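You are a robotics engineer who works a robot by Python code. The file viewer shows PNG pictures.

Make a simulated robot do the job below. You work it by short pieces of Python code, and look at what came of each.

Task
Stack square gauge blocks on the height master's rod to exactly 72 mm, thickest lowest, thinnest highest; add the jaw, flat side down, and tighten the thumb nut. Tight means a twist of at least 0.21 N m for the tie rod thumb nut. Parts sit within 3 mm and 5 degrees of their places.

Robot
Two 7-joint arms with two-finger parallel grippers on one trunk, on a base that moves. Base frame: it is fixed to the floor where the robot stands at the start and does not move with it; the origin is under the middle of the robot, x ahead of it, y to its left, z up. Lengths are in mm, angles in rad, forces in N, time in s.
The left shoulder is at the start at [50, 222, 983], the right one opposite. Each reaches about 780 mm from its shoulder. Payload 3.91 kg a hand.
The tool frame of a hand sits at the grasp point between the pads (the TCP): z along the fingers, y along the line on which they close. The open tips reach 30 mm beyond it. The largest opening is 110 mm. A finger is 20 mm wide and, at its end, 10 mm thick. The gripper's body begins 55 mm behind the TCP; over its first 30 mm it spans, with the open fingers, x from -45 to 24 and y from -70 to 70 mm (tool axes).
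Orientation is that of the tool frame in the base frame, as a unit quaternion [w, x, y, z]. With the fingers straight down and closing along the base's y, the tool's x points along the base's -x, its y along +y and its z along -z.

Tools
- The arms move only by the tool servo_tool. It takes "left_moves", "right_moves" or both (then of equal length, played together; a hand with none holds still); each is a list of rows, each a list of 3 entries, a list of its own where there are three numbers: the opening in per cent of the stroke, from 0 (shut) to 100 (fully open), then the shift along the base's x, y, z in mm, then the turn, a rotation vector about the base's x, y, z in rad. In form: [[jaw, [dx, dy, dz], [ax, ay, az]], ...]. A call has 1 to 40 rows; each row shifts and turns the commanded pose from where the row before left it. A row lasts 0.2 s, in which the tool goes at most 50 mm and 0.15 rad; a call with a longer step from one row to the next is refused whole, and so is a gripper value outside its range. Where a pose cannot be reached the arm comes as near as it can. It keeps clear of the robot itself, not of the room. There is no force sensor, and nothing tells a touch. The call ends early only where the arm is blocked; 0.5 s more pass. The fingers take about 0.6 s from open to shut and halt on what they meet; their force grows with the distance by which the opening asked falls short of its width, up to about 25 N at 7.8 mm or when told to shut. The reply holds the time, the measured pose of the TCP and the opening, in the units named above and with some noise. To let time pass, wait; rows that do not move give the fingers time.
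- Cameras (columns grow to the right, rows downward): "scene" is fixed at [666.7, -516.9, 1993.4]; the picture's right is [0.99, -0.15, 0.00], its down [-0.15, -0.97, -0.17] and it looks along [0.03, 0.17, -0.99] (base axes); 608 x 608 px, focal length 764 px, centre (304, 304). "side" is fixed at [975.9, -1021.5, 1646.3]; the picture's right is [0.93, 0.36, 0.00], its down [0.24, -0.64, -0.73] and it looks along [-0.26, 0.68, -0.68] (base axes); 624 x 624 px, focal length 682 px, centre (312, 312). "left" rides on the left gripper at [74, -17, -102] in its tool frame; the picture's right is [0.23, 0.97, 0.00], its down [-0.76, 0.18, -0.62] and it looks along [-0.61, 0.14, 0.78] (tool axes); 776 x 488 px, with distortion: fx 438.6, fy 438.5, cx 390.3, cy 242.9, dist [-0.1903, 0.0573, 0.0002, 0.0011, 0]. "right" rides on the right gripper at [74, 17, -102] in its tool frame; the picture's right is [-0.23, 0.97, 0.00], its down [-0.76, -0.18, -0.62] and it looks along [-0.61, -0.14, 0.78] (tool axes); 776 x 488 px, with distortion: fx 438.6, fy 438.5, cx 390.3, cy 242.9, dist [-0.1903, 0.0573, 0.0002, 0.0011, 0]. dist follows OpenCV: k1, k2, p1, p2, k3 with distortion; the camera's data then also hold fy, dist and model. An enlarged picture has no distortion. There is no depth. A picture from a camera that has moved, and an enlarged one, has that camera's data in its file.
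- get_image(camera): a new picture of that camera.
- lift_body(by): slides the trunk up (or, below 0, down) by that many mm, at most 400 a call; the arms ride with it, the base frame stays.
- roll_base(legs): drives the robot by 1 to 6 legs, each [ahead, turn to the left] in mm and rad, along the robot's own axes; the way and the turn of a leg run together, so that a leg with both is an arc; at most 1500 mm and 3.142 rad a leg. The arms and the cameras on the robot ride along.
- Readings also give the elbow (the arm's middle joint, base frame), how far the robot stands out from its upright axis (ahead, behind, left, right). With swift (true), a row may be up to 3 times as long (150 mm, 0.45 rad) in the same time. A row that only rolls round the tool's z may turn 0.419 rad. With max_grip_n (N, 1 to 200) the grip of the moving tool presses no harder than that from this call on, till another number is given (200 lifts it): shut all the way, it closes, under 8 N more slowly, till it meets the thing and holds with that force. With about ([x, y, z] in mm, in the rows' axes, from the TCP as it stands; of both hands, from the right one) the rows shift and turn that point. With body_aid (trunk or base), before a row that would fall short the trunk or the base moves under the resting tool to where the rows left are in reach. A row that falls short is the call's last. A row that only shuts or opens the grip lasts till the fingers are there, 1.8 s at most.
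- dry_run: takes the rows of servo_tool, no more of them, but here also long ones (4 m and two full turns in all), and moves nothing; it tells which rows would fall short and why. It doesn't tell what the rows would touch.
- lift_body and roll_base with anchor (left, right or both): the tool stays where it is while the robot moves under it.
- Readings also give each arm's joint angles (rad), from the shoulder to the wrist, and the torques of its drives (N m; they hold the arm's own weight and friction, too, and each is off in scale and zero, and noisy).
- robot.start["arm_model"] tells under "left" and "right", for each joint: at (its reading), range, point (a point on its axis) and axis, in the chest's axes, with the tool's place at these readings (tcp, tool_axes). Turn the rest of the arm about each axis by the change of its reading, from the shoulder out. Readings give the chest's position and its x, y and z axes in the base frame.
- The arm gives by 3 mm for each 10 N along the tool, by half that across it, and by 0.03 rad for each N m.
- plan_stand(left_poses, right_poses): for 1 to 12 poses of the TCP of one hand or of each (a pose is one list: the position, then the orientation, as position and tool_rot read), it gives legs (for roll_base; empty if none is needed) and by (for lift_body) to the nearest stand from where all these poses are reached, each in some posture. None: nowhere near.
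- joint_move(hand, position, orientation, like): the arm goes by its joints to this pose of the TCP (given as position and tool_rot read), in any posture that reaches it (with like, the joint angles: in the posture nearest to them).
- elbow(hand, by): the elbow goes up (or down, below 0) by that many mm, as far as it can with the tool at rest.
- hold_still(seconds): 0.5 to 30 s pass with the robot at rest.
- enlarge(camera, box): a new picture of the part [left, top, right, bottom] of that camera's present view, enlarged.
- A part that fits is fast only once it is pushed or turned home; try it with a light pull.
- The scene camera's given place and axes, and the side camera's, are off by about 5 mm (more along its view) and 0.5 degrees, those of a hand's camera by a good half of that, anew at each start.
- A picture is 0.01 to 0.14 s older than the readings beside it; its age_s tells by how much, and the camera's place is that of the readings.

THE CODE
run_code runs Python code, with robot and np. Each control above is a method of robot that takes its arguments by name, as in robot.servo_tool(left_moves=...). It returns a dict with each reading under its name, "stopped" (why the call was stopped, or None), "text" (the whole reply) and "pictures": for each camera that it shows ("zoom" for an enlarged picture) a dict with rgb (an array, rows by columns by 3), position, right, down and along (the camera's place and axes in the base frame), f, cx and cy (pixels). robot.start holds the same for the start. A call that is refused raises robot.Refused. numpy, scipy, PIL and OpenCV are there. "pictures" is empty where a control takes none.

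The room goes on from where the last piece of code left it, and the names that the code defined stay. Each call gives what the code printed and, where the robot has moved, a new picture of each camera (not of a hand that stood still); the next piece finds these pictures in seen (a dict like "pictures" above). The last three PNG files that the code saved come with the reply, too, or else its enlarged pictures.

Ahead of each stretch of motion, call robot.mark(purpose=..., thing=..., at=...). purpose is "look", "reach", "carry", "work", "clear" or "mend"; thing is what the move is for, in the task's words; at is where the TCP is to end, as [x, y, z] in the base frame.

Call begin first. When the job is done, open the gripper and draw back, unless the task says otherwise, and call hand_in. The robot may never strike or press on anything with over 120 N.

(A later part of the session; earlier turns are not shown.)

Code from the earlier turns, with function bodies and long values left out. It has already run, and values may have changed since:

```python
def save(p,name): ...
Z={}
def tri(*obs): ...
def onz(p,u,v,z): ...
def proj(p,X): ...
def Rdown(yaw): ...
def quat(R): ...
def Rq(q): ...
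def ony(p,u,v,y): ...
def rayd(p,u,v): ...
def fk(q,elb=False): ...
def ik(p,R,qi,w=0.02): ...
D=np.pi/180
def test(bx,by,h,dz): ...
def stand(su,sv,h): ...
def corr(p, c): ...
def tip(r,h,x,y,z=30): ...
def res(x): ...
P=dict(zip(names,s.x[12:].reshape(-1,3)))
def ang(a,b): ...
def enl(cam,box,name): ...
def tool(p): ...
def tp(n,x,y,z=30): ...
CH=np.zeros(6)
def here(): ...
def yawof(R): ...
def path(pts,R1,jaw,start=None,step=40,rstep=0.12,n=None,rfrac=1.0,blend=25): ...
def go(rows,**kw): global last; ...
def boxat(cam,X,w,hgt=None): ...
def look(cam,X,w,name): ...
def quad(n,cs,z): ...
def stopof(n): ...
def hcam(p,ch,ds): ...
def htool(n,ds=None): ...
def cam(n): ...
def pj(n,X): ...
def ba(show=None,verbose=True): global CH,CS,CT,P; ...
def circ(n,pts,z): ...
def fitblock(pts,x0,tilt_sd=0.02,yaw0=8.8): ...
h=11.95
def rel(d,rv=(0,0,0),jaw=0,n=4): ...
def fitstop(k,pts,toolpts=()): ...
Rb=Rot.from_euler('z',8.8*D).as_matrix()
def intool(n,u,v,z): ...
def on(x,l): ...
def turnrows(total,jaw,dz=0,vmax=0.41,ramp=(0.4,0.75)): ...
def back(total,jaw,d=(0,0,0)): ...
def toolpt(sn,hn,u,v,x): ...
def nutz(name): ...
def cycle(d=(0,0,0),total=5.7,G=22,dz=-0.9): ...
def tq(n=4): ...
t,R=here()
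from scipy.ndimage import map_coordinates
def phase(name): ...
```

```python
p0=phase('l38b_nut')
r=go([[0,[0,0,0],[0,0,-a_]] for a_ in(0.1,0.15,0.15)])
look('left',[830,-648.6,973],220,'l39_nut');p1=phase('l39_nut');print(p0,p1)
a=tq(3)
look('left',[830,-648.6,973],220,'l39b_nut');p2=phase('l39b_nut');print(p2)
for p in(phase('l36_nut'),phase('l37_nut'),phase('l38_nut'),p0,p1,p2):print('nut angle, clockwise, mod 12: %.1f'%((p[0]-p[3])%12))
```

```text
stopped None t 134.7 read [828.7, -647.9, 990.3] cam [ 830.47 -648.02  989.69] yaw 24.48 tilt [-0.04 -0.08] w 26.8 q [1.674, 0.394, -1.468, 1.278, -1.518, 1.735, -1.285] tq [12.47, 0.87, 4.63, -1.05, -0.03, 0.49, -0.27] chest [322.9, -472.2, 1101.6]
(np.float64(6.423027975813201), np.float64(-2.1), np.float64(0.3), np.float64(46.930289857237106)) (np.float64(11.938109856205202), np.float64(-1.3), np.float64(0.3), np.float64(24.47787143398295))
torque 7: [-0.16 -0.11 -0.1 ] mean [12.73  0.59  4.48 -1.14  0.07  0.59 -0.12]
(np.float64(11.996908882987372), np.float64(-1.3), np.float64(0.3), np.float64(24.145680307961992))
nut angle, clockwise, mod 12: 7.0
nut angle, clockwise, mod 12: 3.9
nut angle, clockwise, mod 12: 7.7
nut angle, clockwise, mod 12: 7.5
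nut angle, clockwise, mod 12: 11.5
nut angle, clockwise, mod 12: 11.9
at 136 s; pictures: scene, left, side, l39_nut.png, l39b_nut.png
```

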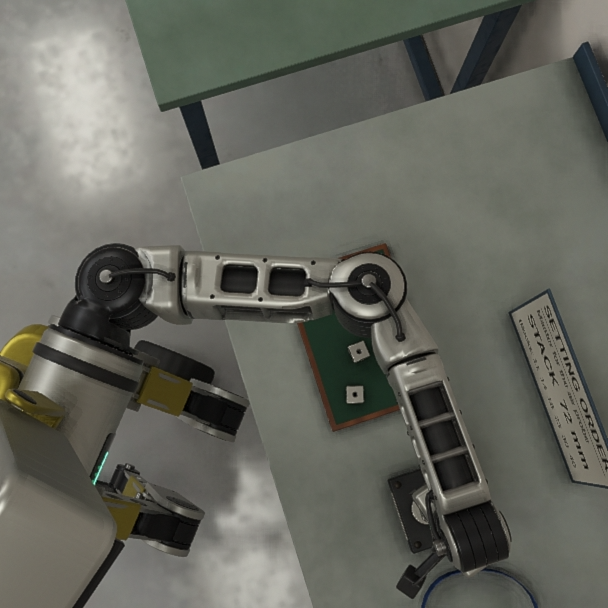

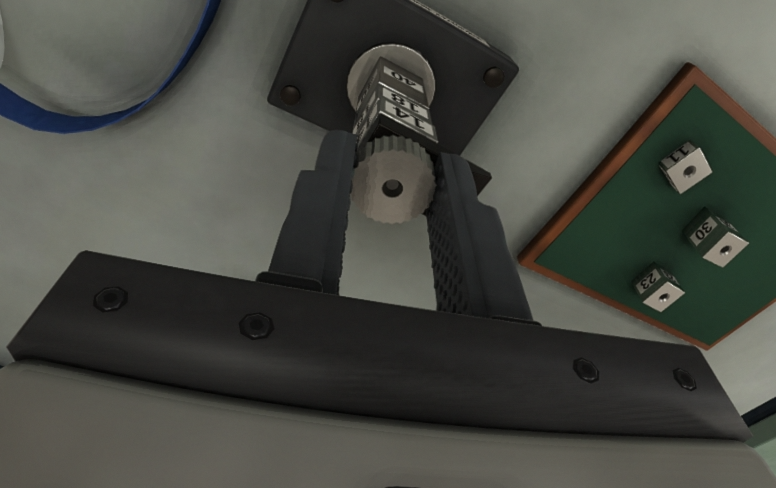

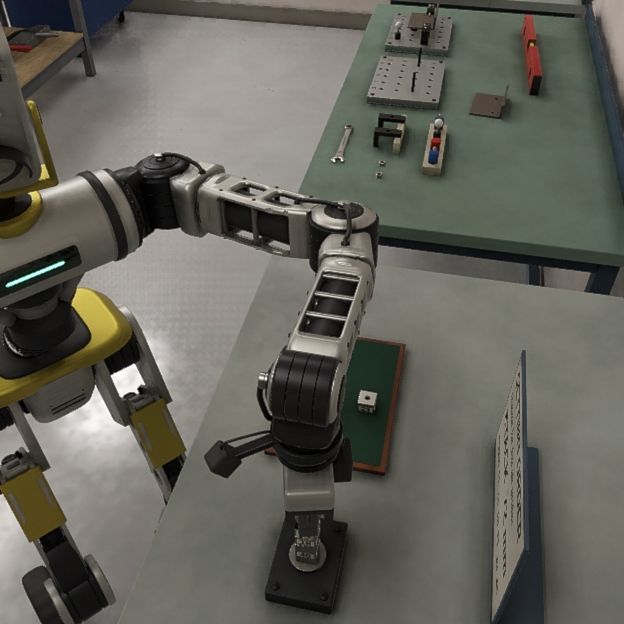

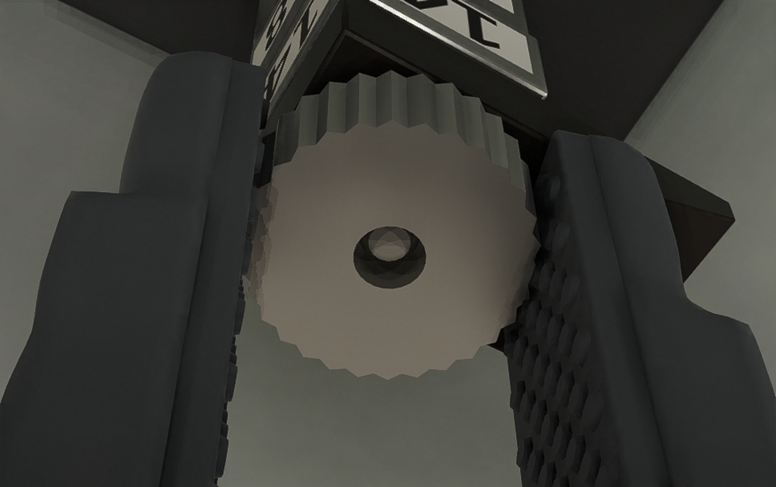

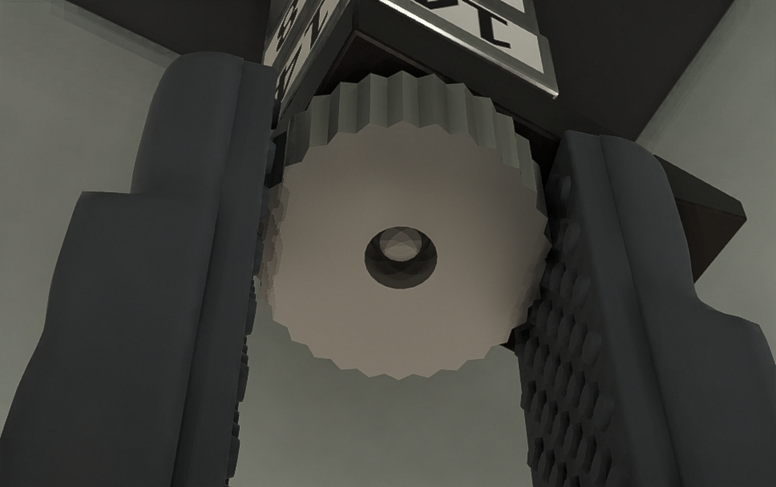

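```python
robot.mark(purpose='clear',thing='thumb nut',at=[745,-600,1100])
t,R=here()
rows=[[45,[0,0,0],[0,0,0]]]+path([[t[0],t[1],1065],[745,-600,1100]],None,(45,100),start=(t,R),blend=35)
print(robot.dry_run(left_moves=rows)['text'])
r=go(rows)
look('side',[830,-648.6,935],104,'s40_z');look('left',[830,-648.6,930],200,'l40_z');look('scene',[830,-648.6,930],100,'t40_z')
```

```text
every row is in reach
stopped None t 138.5 read [743.9, -598.5, 1098.3] cam [ 744.54 -599.89 1099.8 ] yaw 24.02 tilt [-0.04 -0.08] w 109.7 q [1.997, 0.52, -1.518, 1.606, -1.183, 1.81, -1.042] tq [9.84, -0.56, 4.76, -3.28, 0.09, 0.12, -0.04] chest [322.9, -471.9, 1102.1]
at 139 s; pictures: scene, left, side, s40_z.png, l40_z.png, t40_z.png
```

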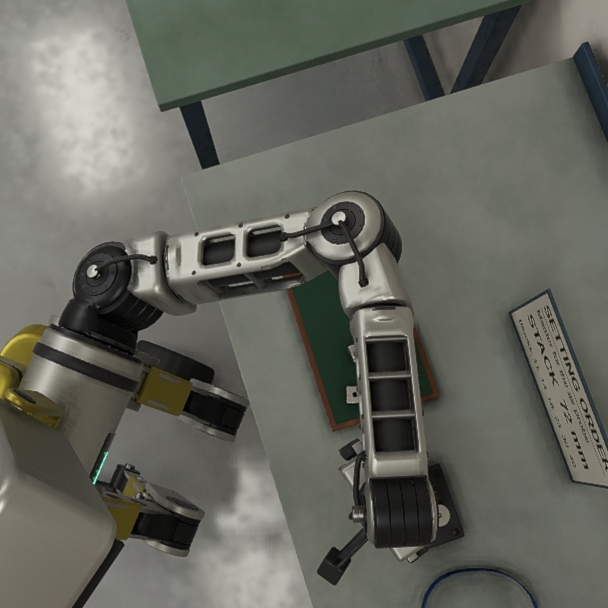

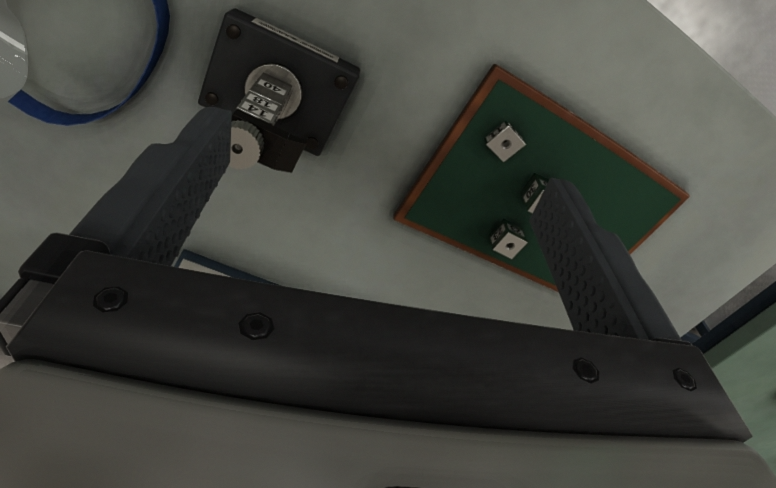

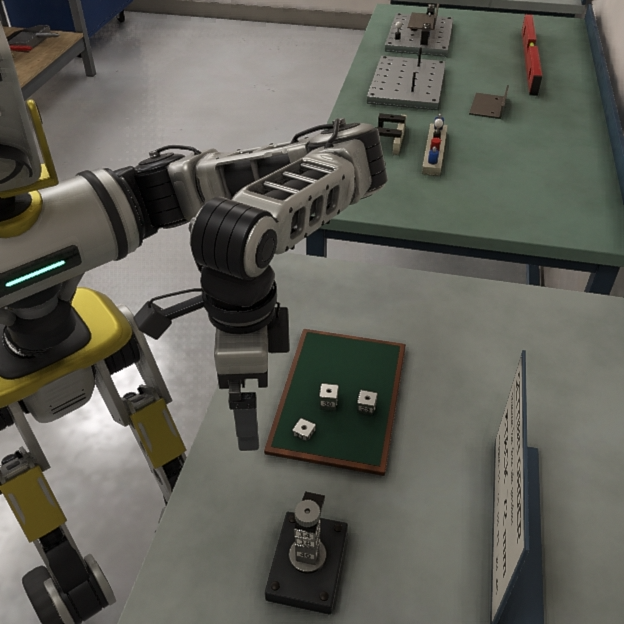

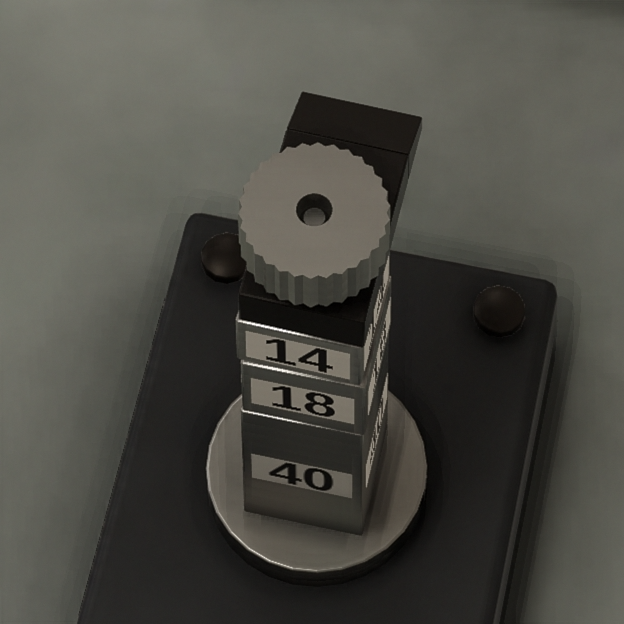

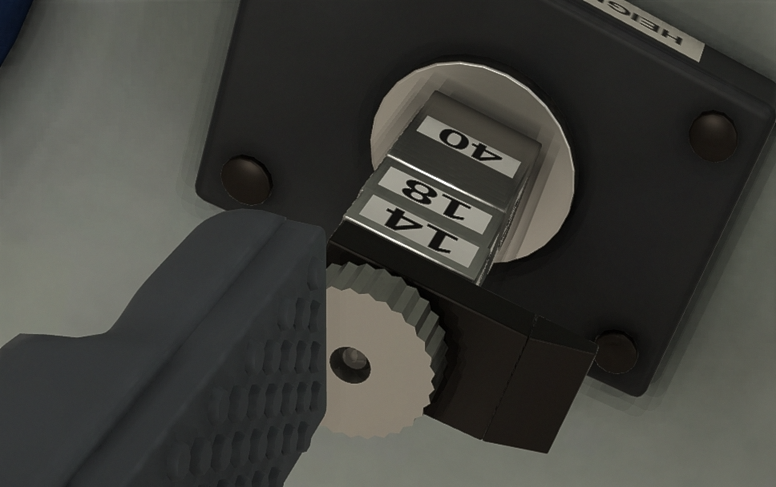

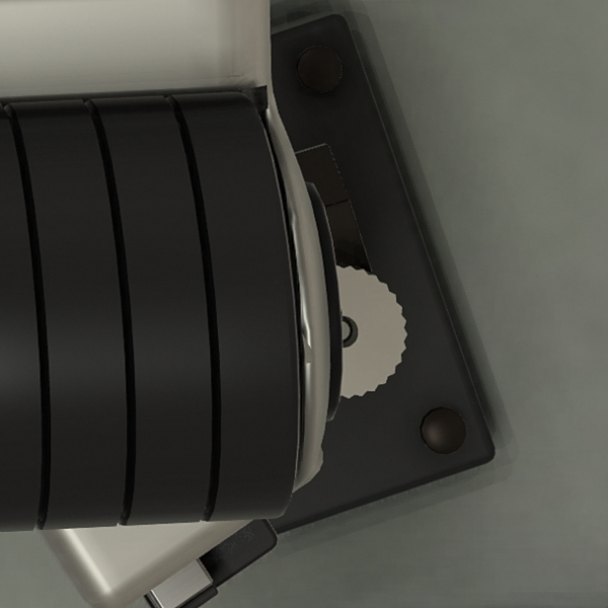

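```python
n='s40_z'
def zof(u,v,xy):
    zs=np.arange(860,990,0.05);e=[np.linalg.norm(pj(n,[xy[0],xy[1],z])-[u,v]) for z in zs];return zs[np.argmin(e)],min(e)
c0=(P['rb']+Rb@[h,-h,0])[:2]
for lab,uv in[('platen',(362,534)),('top 40',(362,434)),('top 18',(365,386)),('top 14',(361,346))]:print(lab,zof(*uv,c0))
print('nut top',zof(314.5,210,P['rt']))
for lab,z,a_,b_ in[('40',917,(243,411),(362,434)),('18',935,(242,363),(365,386)),('14',949,(237,318),(361,346)),('jaw',958.5,(286,127),(409,154))]:
    print(lab,ang(onz(cam(n),*a_,z),onz(cam(n),*b_,z)))
look('side',[790,-430,870],160,'s41_tray')
print([(k,pj('s41_tray',P[k])) for k in('11','23','30')])
```

```text
platen (np.float64(877.4499999999841), np.float64(1.154417740279637))
top 40 (np.float64(917.149999999948), np.float64(1.6182178205169546))
top 18 (np.float64(935.2499999999316), np.float64(1.1595277540446913))
top 14 (np.float64(949.8999999999182), np.float64(3.0272972228073973))
nut top (np.float64(973.249999999897), np.float64(0.530809224951725))
40 (np.float64(9.179254621363599), np.float64(23.22484125400214))
18 (np.float64(9.445102971982523), np.float64(23.60551431005229))
14 (np.float64(7.053133596453901), np.float64(23.755521309971936))
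jaw (np.float64(6.888652330029803), np.float64(24.110365018983277))
[('11', array([187.82, 368.43])), ('23', array([434.97, 252.8 ])), ('30', array([284.92, 225.42]))]
at 139 s; pictures: s41_tray.png
```

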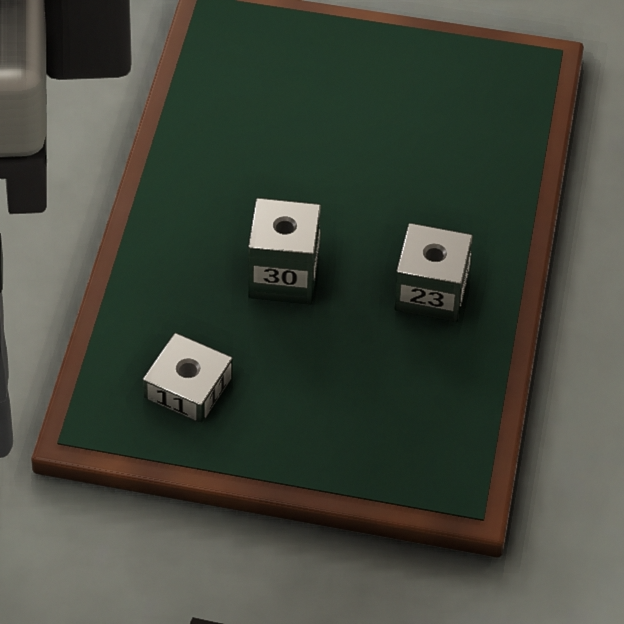

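Request:
hand_in()

```text
Handed in.
```

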